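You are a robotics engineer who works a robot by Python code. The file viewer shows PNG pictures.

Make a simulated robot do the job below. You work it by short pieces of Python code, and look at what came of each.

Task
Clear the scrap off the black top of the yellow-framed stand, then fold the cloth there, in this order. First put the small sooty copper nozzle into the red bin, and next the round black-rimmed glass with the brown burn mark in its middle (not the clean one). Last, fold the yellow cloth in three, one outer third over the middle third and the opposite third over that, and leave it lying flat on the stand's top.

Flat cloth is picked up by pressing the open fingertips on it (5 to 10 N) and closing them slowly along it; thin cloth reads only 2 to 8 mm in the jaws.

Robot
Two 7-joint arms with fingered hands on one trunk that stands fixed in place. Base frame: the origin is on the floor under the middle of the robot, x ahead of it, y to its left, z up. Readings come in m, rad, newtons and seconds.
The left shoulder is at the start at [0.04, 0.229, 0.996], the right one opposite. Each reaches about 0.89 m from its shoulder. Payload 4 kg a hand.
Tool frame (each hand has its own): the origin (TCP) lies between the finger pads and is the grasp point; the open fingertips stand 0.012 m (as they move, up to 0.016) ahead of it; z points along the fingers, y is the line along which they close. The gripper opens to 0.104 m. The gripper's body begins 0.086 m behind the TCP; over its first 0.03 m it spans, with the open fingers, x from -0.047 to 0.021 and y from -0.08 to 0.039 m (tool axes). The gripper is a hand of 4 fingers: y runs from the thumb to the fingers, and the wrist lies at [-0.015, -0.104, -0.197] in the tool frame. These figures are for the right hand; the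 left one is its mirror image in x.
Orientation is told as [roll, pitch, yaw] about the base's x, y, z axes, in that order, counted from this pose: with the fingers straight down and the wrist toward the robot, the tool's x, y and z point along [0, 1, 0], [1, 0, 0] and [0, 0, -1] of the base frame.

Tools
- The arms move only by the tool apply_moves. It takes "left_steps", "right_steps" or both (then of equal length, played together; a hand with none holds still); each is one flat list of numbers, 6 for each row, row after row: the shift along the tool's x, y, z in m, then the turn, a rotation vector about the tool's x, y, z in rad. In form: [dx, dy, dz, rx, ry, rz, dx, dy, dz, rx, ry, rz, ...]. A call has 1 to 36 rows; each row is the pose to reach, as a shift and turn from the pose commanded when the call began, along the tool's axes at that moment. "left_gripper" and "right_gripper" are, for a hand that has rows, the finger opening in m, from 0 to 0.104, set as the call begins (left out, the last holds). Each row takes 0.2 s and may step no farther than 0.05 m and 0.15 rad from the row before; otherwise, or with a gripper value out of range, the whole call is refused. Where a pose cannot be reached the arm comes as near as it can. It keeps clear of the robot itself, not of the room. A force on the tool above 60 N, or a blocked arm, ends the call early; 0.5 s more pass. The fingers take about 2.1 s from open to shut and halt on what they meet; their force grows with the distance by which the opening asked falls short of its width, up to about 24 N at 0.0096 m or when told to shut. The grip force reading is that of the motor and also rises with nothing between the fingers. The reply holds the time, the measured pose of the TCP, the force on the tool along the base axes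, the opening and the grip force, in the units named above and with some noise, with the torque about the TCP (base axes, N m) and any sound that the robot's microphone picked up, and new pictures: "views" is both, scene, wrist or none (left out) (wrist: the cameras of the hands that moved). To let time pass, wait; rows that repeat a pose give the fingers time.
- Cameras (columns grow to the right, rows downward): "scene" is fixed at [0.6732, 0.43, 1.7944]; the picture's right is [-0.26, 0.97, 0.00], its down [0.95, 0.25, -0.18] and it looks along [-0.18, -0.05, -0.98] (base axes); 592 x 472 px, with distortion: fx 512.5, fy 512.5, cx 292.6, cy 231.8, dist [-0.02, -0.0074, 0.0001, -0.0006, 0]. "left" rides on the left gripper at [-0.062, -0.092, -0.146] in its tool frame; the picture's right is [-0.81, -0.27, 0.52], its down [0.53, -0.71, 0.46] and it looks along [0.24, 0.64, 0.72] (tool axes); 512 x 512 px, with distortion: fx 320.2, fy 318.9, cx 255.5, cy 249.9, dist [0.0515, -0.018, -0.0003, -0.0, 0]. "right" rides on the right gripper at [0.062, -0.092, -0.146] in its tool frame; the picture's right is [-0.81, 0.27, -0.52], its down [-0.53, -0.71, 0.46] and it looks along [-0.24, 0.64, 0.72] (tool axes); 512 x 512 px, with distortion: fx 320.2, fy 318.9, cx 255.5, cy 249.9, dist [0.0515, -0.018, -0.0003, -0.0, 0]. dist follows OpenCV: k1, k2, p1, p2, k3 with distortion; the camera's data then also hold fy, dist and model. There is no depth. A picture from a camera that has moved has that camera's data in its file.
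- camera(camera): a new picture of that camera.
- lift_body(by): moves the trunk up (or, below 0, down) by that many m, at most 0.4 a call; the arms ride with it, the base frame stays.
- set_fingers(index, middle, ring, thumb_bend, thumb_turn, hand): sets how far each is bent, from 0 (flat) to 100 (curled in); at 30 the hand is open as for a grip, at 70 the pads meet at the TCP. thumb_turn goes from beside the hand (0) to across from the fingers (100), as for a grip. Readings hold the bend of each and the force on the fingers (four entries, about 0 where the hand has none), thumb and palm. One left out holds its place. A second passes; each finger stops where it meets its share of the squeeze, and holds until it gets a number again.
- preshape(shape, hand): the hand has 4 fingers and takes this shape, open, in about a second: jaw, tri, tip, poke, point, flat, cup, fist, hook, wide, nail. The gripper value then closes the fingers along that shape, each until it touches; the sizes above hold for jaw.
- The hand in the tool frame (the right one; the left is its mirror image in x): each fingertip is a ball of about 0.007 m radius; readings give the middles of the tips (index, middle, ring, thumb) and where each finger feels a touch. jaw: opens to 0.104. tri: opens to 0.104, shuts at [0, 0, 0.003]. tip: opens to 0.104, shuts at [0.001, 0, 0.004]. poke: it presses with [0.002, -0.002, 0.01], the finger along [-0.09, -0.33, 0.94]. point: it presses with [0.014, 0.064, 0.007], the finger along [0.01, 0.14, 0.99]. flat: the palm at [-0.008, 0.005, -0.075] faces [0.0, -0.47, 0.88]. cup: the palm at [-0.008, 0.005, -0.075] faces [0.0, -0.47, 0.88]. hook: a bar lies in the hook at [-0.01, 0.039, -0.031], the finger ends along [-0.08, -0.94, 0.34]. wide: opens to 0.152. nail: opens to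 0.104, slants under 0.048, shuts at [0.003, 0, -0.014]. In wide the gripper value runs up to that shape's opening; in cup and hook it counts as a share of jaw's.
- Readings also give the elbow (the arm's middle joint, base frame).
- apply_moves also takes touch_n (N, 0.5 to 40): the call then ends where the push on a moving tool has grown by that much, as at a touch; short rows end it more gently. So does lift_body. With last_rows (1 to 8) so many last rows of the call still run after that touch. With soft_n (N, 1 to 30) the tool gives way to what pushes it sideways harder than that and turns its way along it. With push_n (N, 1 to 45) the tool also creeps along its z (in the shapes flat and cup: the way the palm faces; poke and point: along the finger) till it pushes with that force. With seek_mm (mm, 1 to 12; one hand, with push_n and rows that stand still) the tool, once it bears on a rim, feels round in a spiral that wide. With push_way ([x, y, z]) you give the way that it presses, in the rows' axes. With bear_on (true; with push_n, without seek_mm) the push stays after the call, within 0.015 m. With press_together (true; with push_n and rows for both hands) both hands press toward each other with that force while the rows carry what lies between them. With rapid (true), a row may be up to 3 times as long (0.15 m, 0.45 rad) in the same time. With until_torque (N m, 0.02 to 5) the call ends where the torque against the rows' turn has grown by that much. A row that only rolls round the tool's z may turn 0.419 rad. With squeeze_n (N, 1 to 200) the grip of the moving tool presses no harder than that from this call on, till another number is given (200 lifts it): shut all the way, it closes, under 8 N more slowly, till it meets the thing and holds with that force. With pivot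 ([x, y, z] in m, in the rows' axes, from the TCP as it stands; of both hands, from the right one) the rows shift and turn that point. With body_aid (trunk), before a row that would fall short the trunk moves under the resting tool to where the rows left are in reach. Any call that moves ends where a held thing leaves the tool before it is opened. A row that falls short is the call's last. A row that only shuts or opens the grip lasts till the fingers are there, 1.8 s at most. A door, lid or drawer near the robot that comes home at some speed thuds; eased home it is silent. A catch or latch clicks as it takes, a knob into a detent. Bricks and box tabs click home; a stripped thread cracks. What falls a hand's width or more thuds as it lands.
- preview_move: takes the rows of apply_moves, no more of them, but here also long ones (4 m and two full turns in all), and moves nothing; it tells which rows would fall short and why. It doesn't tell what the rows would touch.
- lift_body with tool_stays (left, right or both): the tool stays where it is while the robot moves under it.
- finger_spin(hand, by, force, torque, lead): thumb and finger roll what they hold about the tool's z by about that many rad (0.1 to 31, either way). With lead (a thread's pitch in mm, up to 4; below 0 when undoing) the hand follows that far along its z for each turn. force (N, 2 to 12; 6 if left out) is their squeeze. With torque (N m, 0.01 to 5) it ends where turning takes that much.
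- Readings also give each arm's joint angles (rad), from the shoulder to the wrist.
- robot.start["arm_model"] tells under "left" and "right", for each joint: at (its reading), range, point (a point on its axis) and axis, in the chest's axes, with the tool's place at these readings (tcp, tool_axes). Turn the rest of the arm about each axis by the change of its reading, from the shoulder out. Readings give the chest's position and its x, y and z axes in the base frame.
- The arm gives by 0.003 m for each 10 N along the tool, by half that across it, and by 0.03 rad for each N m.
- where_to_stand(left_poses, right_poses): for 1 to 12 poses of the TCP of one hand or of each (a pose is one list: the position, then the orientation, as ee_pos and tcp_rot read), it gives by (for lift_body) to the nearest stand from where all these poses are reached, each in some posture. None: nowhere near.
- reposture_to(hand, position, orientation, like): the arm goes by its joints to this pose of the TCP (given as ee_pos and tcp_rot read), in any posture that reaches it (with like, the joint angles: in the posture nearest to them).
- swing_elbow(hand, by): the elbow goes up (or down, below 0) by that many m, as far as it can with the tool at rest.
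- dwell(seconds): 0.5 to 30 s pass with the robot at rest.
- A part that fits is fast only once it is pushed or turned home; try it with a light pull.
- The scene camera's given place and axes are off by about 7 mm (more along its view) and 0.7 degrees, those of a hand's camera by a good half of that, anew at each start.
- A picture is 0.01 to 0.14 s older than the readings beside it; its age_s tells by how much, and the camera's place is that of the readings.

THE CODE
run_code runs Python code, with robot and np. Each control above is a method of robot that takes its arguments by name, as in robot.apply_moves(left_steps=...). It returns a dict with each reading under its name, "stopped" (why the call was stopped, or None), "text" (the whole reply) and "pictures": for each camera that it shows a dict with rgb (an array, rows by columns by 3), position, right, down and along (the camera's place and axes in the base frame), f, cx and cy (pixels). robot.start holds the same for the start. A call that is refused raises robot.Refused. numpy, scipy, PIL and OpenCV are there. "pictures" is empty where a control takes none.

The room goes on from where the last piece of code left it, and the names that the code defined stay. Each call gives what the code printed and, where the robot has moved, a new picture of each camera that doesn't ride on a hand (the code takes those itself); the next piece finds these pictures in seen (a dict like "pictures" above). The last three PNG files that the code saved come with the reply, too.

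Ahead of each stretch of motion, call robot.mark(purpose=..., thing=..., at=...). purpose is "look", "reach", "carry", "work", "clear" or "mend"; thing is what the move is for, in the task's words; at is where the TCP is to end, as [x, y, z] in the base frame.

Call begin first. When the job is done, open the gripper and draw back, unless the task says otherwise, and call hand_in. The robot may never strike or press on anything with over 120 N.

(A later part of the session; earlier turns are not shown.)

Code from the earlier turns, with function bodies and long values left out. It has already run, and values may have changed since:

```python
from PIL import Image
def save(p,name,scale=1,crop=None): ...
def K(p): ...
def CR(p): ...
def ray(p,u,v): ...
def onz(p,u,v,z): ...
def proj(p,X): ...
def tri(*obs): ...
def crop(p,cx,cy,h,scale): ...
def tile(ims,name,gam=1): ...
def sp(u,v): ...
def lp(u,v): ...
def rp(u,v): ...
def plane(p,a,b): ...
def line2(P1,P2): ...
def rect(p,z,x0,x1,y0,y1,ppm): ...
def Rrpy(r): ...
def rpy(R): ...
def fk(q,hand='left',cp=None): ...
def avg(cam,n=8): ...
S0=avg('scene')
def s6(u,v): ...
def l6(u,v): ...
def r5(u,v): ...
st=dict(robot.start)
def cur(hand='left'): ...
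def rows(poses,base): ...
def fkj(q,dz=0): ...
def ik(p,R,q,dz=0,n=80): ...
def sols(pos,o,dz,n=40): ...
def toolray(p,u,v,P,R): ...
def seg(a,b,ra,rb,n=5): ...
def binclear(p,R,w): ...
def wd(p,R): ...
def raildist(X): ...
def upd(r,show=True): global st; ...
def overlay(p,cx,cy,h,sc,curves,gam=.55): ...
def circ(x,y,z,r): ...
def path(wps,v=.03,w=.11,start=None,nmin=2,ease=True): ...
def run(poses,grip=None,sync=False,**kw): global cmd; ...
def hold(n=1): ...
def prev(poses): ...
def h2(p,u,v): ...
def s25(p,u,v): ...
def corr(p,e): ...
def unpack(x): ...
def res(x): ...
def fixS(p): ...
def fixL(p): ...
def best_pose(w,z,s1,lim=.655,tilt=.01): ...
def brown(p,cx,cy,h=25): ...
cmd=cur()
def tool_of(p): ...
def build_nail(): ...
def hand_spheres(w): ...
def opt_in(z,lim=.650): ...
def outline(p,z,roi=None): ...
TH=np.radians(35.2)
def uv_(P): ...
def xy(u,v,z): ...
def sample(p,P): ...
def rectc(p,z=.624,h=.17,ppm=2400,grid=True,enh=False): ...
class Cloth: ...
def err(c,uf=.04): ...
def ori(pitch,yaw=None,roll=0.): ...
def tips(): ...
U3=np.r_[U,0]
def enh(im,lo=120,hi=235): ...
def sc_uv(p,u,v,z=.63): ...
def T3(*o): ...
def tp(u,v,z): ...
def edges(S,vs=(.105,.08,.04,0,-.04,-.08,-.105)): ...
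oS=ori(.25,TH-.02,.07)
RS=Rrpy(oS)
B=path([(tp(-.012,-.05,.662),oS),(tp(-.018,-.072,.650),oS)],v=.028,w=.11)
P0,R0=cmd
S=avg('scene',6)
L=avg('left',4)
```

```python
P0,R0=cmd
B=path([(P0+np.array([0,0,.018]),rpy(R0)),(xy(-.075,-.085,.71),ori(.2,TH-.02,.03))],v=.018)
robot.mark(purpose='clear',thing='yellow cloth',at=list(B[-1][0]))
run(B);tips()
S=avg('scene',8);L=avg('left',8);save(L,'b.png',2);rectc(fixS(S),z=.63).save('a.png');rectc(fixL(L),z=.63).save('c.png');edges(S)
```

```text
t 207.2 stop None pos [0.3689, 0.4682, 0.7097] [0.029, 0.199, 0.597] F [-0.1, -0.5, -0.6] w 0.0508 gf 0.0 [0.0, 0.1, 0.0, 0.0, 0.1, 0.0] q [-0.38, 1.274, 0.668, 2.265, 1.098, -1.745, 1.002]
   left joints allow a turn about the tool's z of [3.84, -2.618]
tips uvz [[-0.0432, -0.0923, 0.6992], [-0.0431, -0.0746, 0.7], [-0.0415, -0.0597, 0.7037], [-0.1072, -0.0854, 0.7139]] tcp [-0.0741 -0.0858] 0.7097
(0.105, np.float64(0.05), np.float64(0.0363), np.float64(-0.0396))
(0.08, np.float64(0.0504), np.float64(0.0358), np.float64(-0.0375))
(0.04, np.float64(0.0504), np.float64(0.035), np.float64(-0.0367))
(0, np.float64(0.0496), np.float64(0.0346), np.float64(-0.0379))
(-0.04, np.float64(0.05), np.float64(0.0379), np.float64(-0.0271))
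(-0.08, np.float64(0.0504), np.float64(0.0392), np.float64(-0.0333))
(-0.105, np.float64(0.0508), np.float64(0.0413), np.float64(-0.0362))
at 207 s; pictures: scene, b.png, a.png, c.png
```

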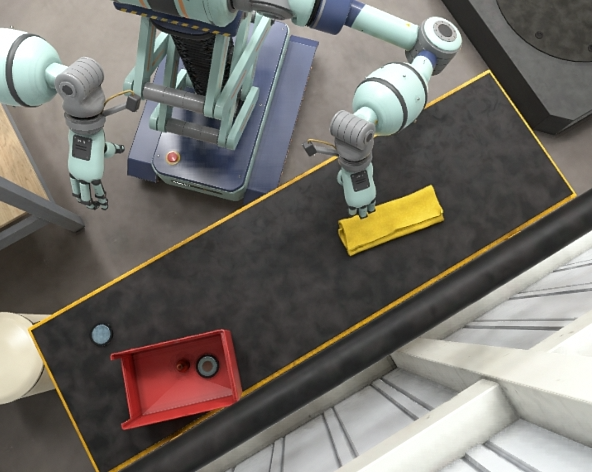

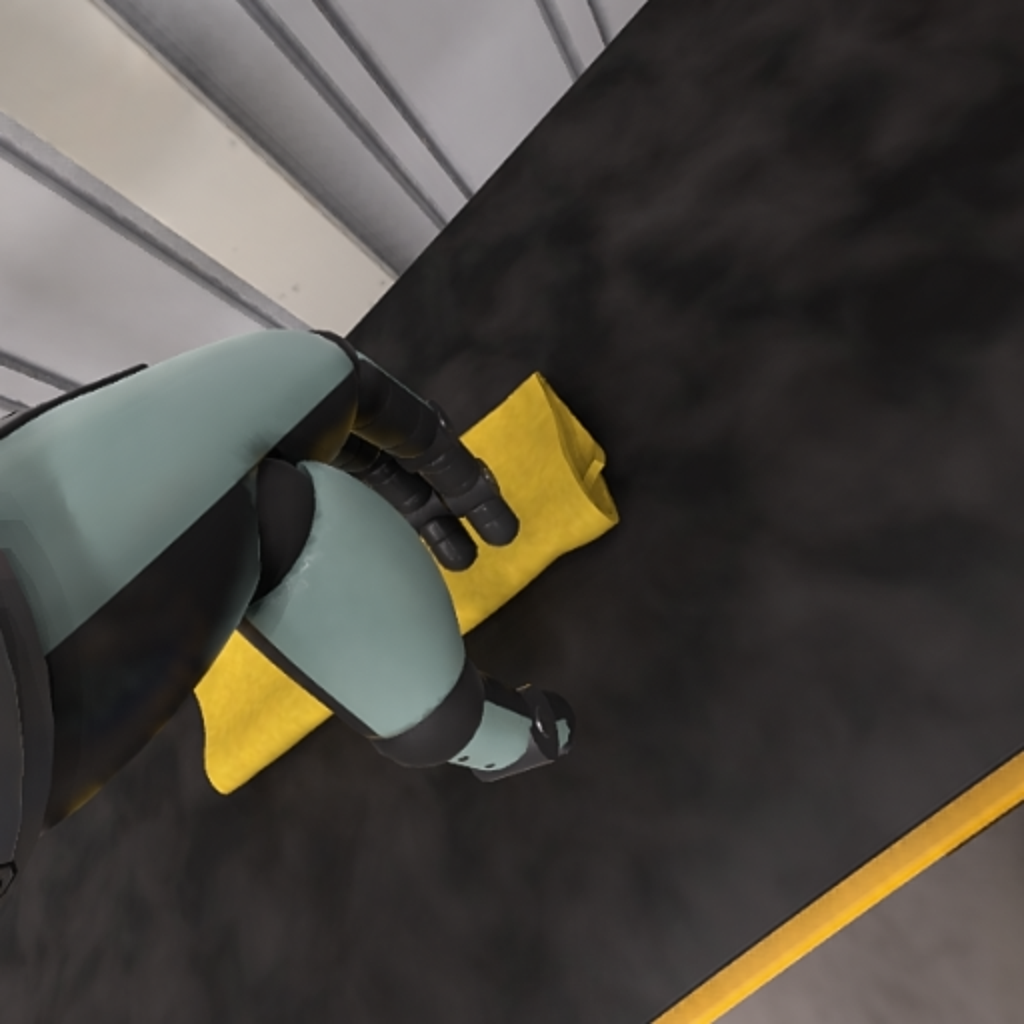

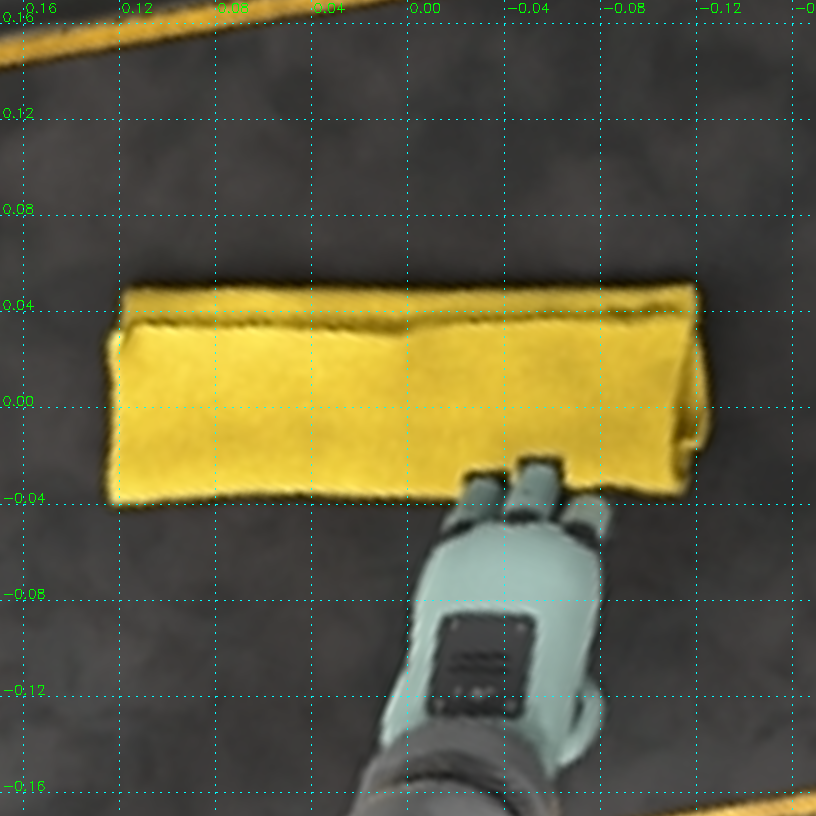

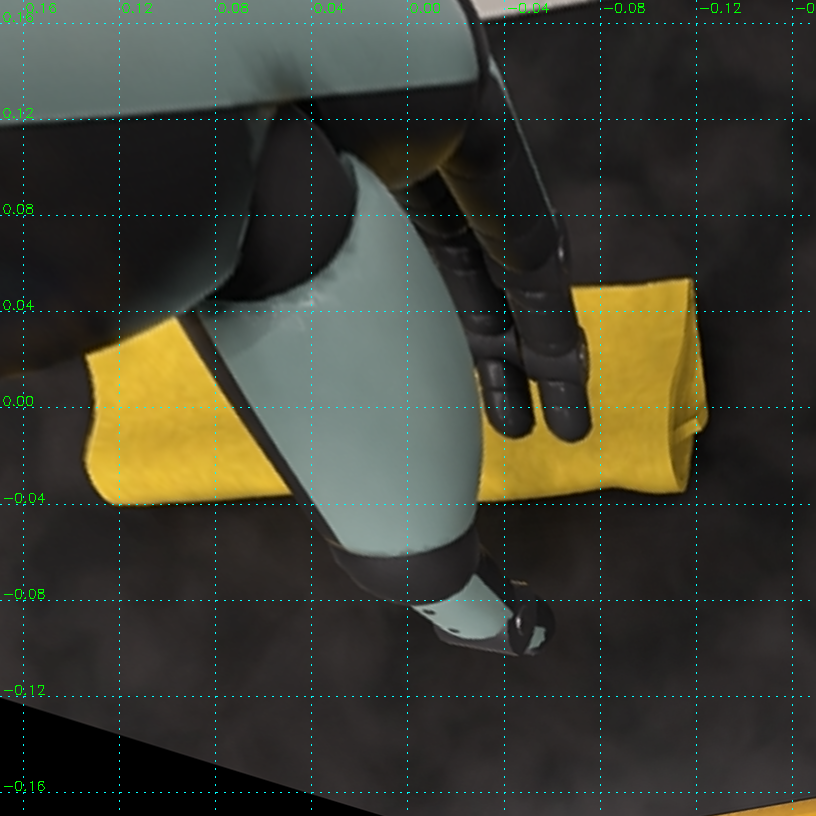

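```python
Sc=fixS(S);Lc=fixL(L)
tile([crop(L,280,222,50,8),crop(S,348,240,25,16)],'a.png')
tile([crop(L,115,365,50,8),crop(S,436,203,25,16)],'b.png')
print(uv_(Lc['position']),Lc['position'][2])
```

```text
[-0.141  -0.1529] 0.8727581051740917
at 207 s; pictures: a.png, b.png
```

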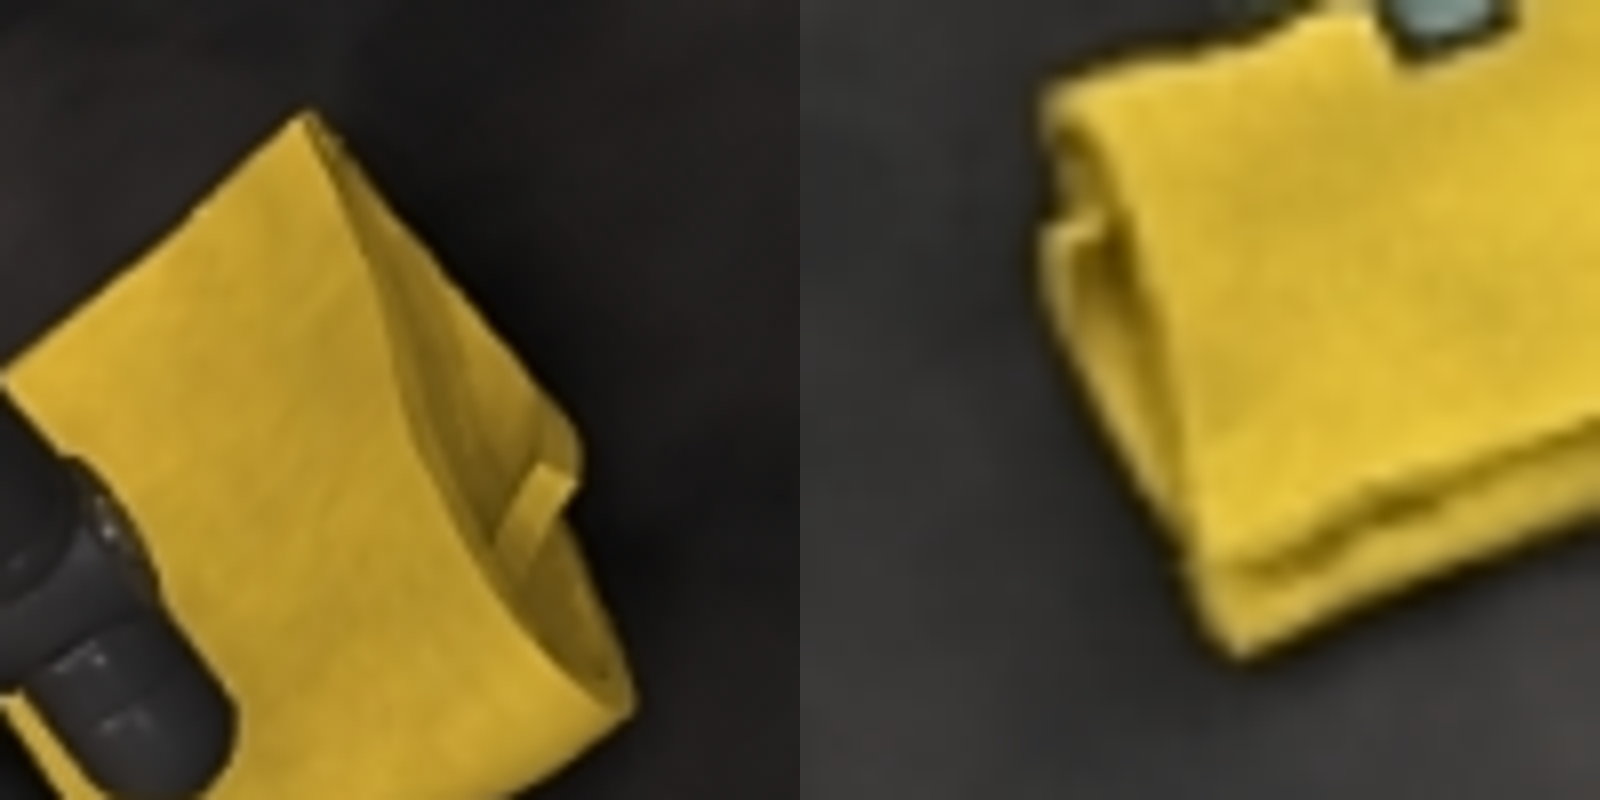

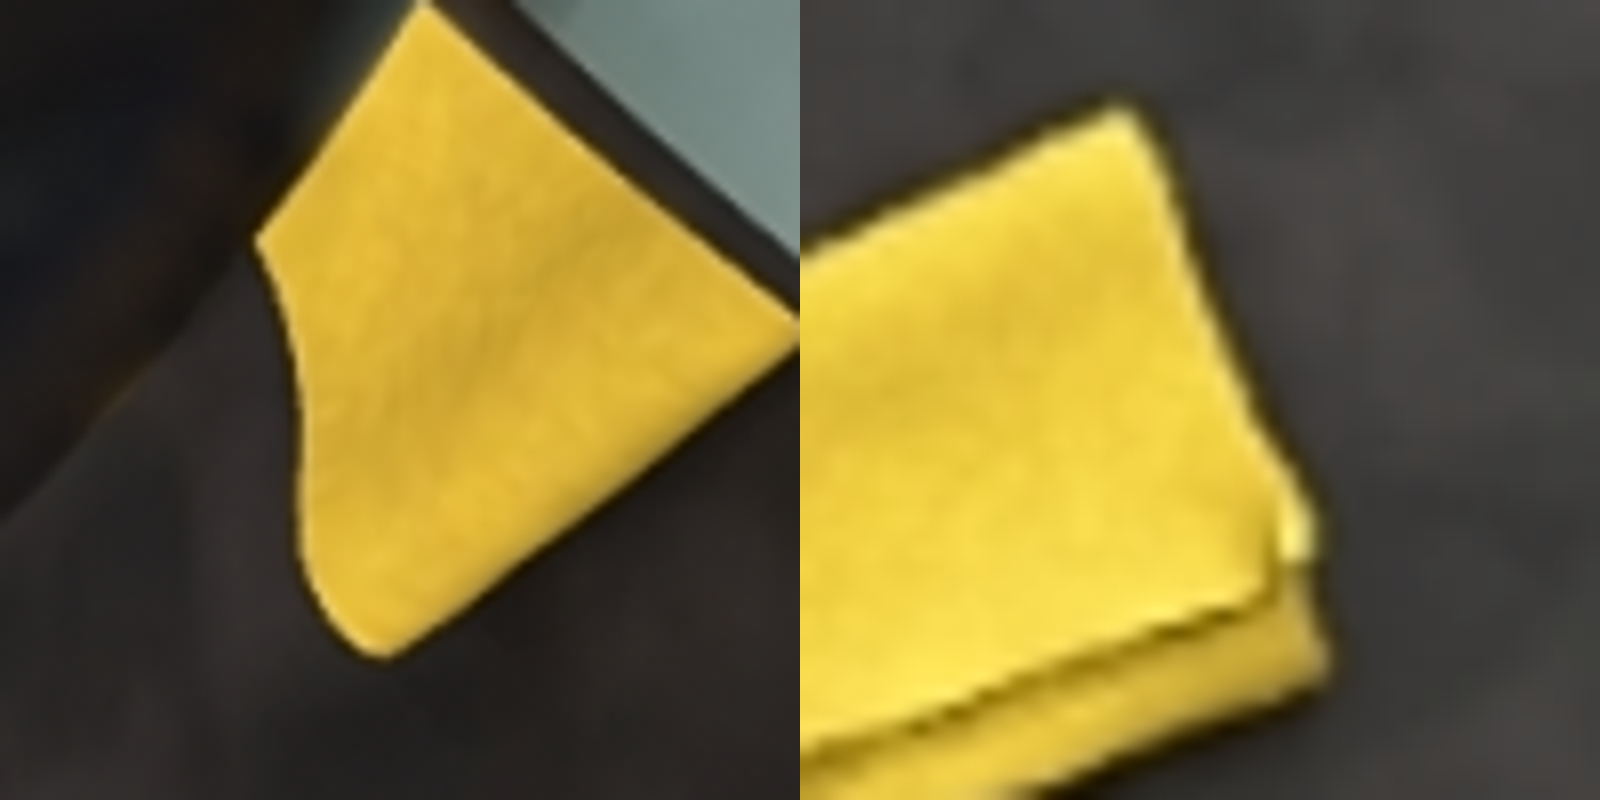

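```python
def Lp(x,y,cx=280,cy=222): return (Lc,cx-50+x/8-.5,cy-50+y/8-.5)
def Sp(x,y,cx=348,cy=240): return (Sc,cx-25+(x-800)/16-.5,cy-25+y/16-.5)
print('top right corner',T3(Lp(305,112),Sp(1205,575)))
print('inner corner',T3(Lp(558,470),Sp(1045,232)))
print('near fold right',T3(Lp(632,712),Sp(1045,100)))
print('near fold left',T3(Lp(375,655,115,365),Sp(1125,105,436,203)))
# profile of the top flap's side edges: intersect wrist rays with the vertical plane seen from the scene
for (x,y) in[(345,190),(400,400),(450,510),(530,630),(590,690)]:
    best=None
    E=np.array([(1205,575),(1185,420),(1160,320),(1125,210),(1095,130),(1060,105)],float)
    t=np.linspace(0,len(E)-1,200);EE=np.c_[np.interp(t,range(len(E)),E[:,0]),np.interp(t,range(len(E)),E[:,1])]
    res=[T3(Lp(x,y),Sp(*e)) for e in EE];i=int(np.argmin([r[1].sum() for r in res]));print((x,y),res[i])
```

```text
top right corner (array([ 0.0403, -0.1206,  0.6469]), array([0.0004, 0.0004]))
inner corner (array([-0.0142, -0.1235,  0.6444]), array([0.0005, 0.0005]))
near fold right (array([-0.0346, -0.1146,  0.6299]), array([0.0002, 0.0002]))
near fold left (array([-0.0398,  0.123 ,  0.6319]), array([0.0003, 0.0003]))
(345, 190) (array([ 0.0336, -0.1185,  0.64  ]), array([0., 0.]))
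(400, 400) (array([-0.0011, -0.114 ,  0.6521]), array([0., 0.]))
(450, 510) (array([-0.0217, -0.1149,  0.6636]), array([0., 0.]))
(530, 630) (array([-0.0207, -0.1098,  0.631 ]), array([0., 0.]))
(590, 690) (array([-0.0042, -0.1024,  0.5738]), array([0., 0.]))
at 207 s; pictures: none, as the robot has not moved
```

```python
print(st['left_elbow'])
B=path([(np.array([.385,.40,.83]),ori(-.15,.45))],v=.035)
prev(B)
robot.mark(purpose='clear',thing='yellow cloth',at=[.385,.40,.83])
run(B,grip=.104);print(st['left_elbow'])
robot.dwell(seconds=1.0)
S=avg('scene',10);L=avg('left',4)
save(S,'a.png',2);rectc(fixS(S),z=.63).save('b.png');edges(S)
tile([Image.fromarray(np.asarray(S0['rgb']).astype(np.uint8)),Image.fromarray(S['rgb'])],'c.png')
```

```text
[0.0325, 0.5641, 0.811]
every row is in reach

t 208.9 stop None pos [0.3858, 0.4013, 0.8281] [0.003, -0.156, 0.446] F [-0.2, -0.7, -0.2] w 0.0952 gf 0.2 [0.0, 0.0, 0.0, 0.0, 0.0, 0.0] q [-0.185, 1.457, 0.726, 2.503, 1.141, -1.73, 1.169]
   left joints allow a turn about the tool's z of [4.189, -1.92]
[0.0571, 0.5712, 0.8769]
Traceback (most recent call last):
  File "code120", line 8, in <module>
    save(S,'a.png',2);rectc(fixS(S),z=.63).save('b.png');edges(S)
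                            ~~~~^^^
  File "code25", line 3, in fixS
    def fixS(p): return corr(p,E['s'])
                               ~^^^^^
IndexError: only integers, slices (`:`), ellipsis (`...`), numpy.newaxis (`None`) and integer or boolean arrays are valid indices
at 212 s; pictures: scene, a.png
```

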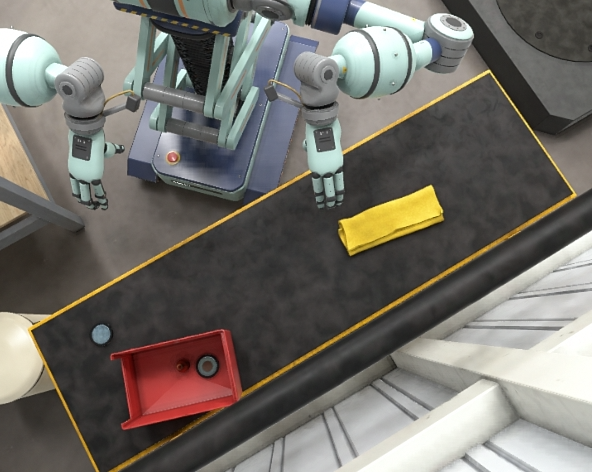

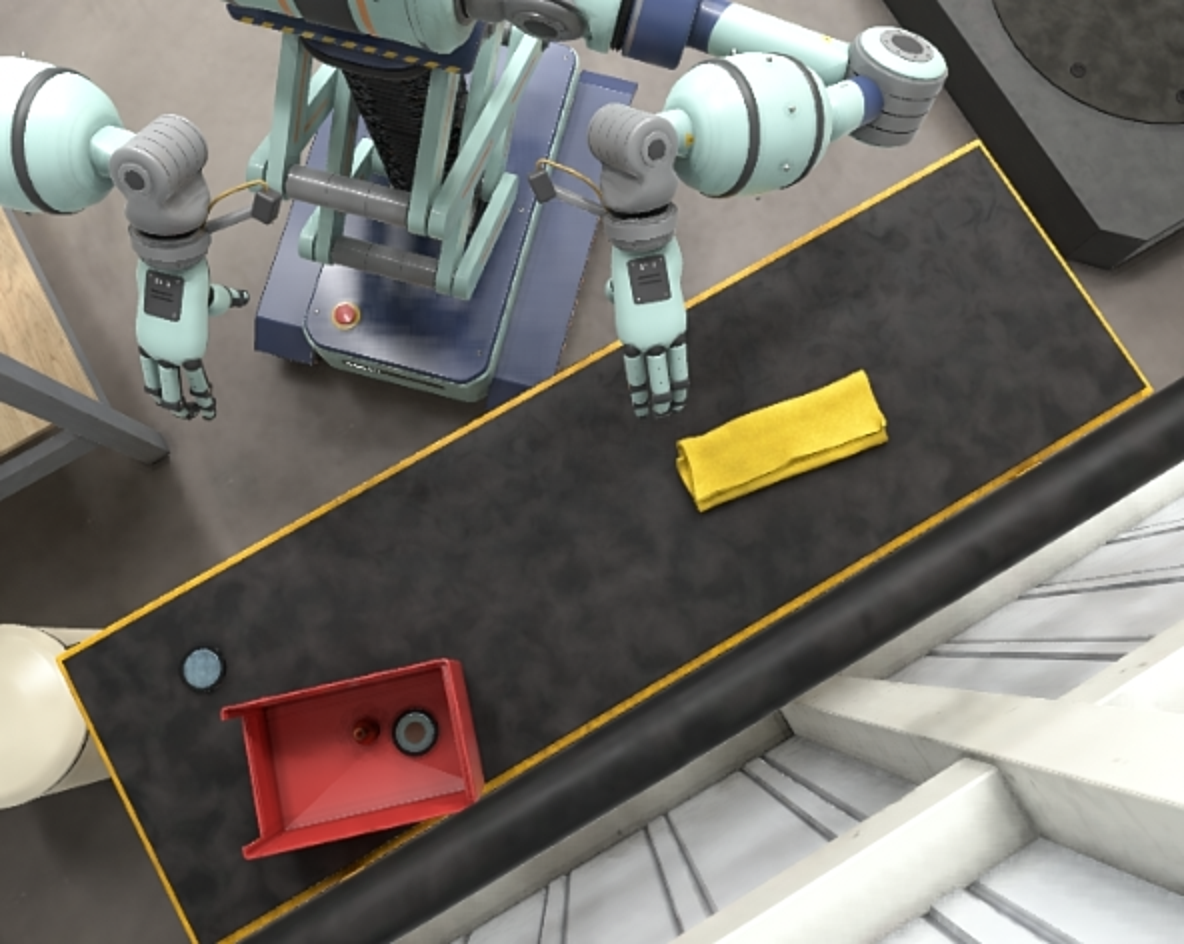

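```python
def fixS(p):
    q=dict(Sc);q['rgb']=p['rgb'];return q
rectc(fixS(S),z=.63).save('b.png');edges(S)
tile([Image.fromarray(np.asarray(S0['rgb']).astype(np.uint8)),Image.fromarray(S['rgb'])],'c.png')
tile([crop(S0,160,370,90,4),crop(S,160,370,90,4)],'a.png')
```

```text
(0.105, np.float64(0.0504), np.float64(0.0363), np.float64(-0.0396))
(0.08, np.float64(0.0508), np.float64(0.0358), np.float64(-0.0375))
(0.04, np.float64(0.0504), np.float64(0.035), np.float64(-0.0367))
(0, np.float64(0.0496), np.float64(0.035), np.float64(-0.0379))
(-0.04, np.float64(0.05), np.float64(0.0379), np.float64(-0.0379))
(-0.08, np.float64(0.05), np.float64(0.0396), np.float64(-0.0333))
(-0.105, np.float64(0.0508), np.float64(0.0408), np.float64(-0.0362))
at 212 s; pictures: b.png, c.png, a.png
```

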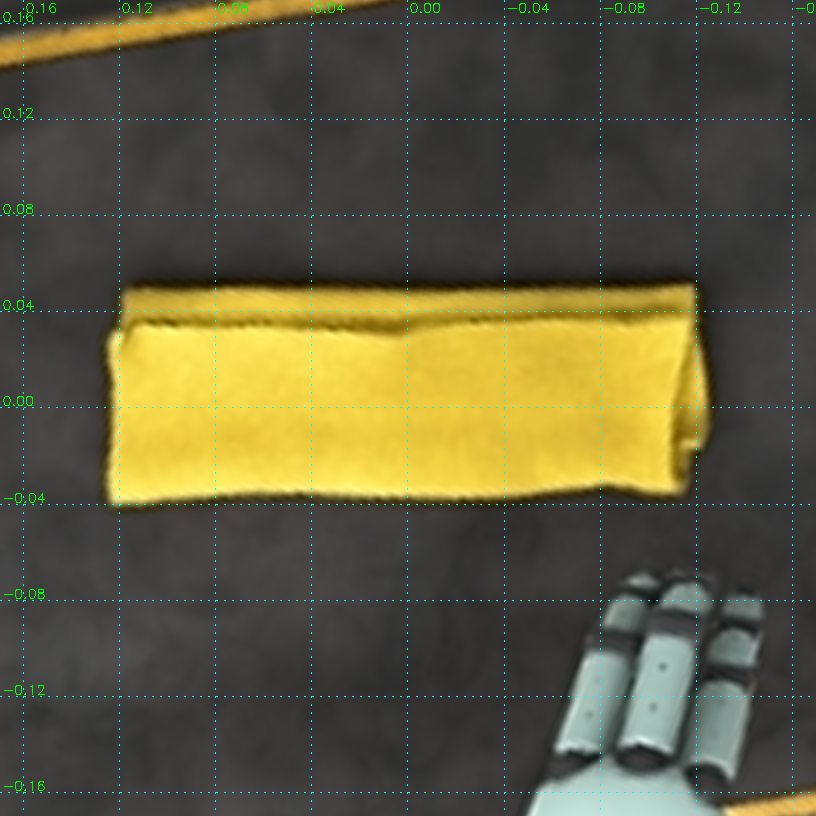

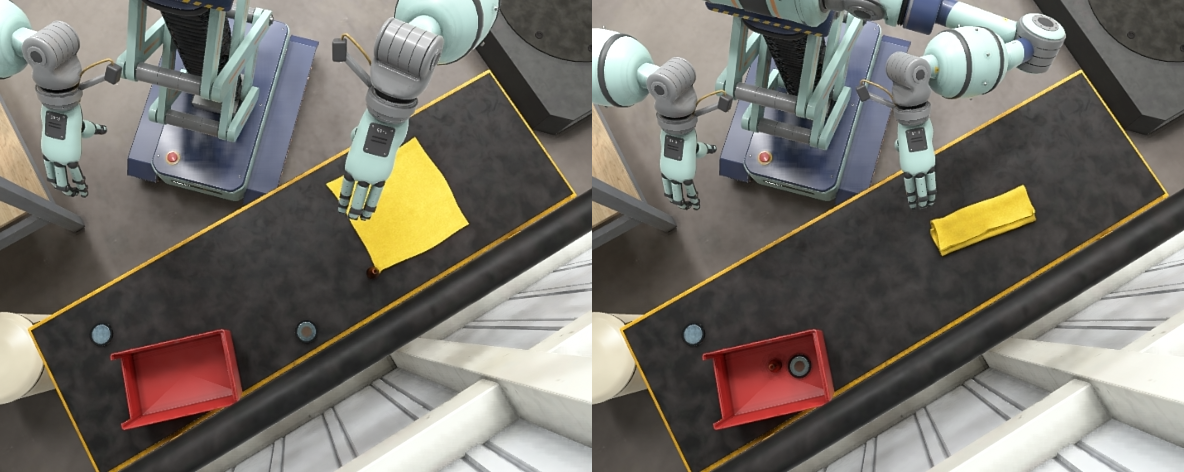

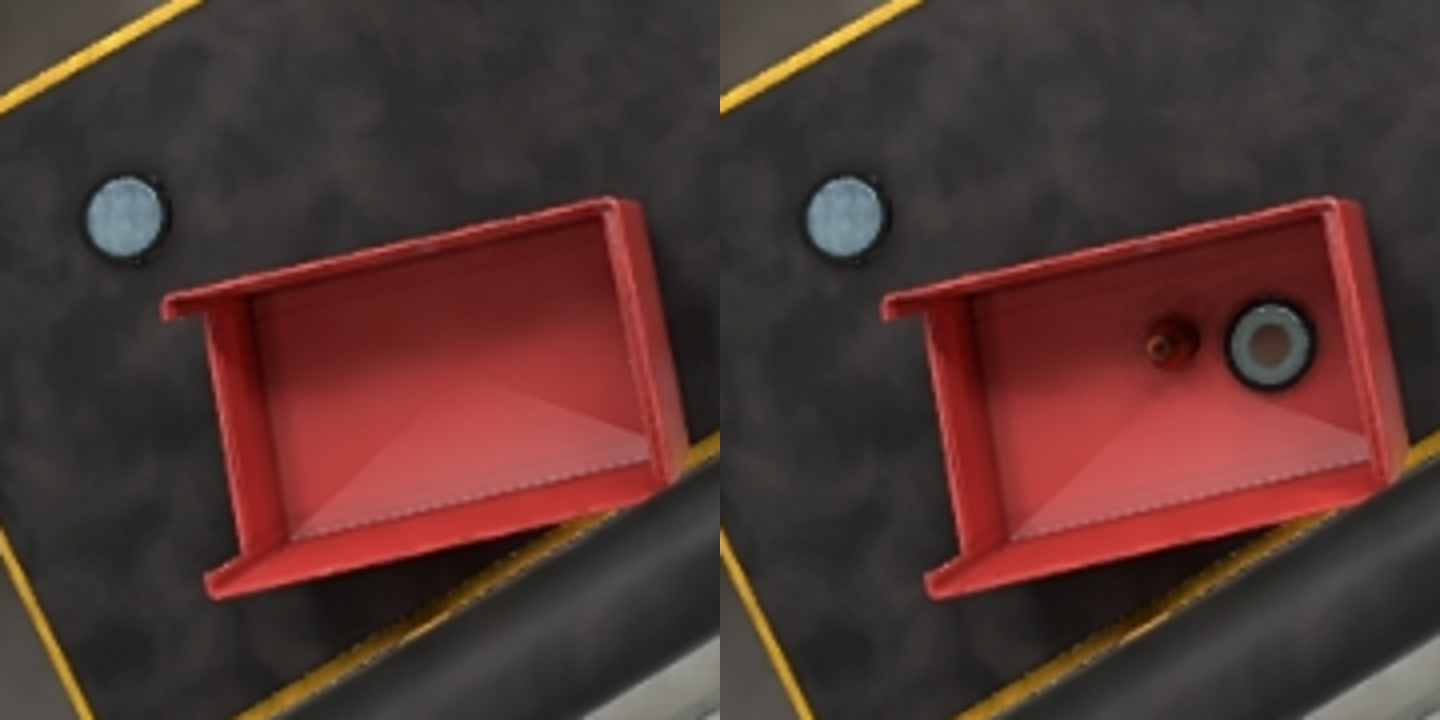

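Request:
hand_in()

```text
Handed in.
```

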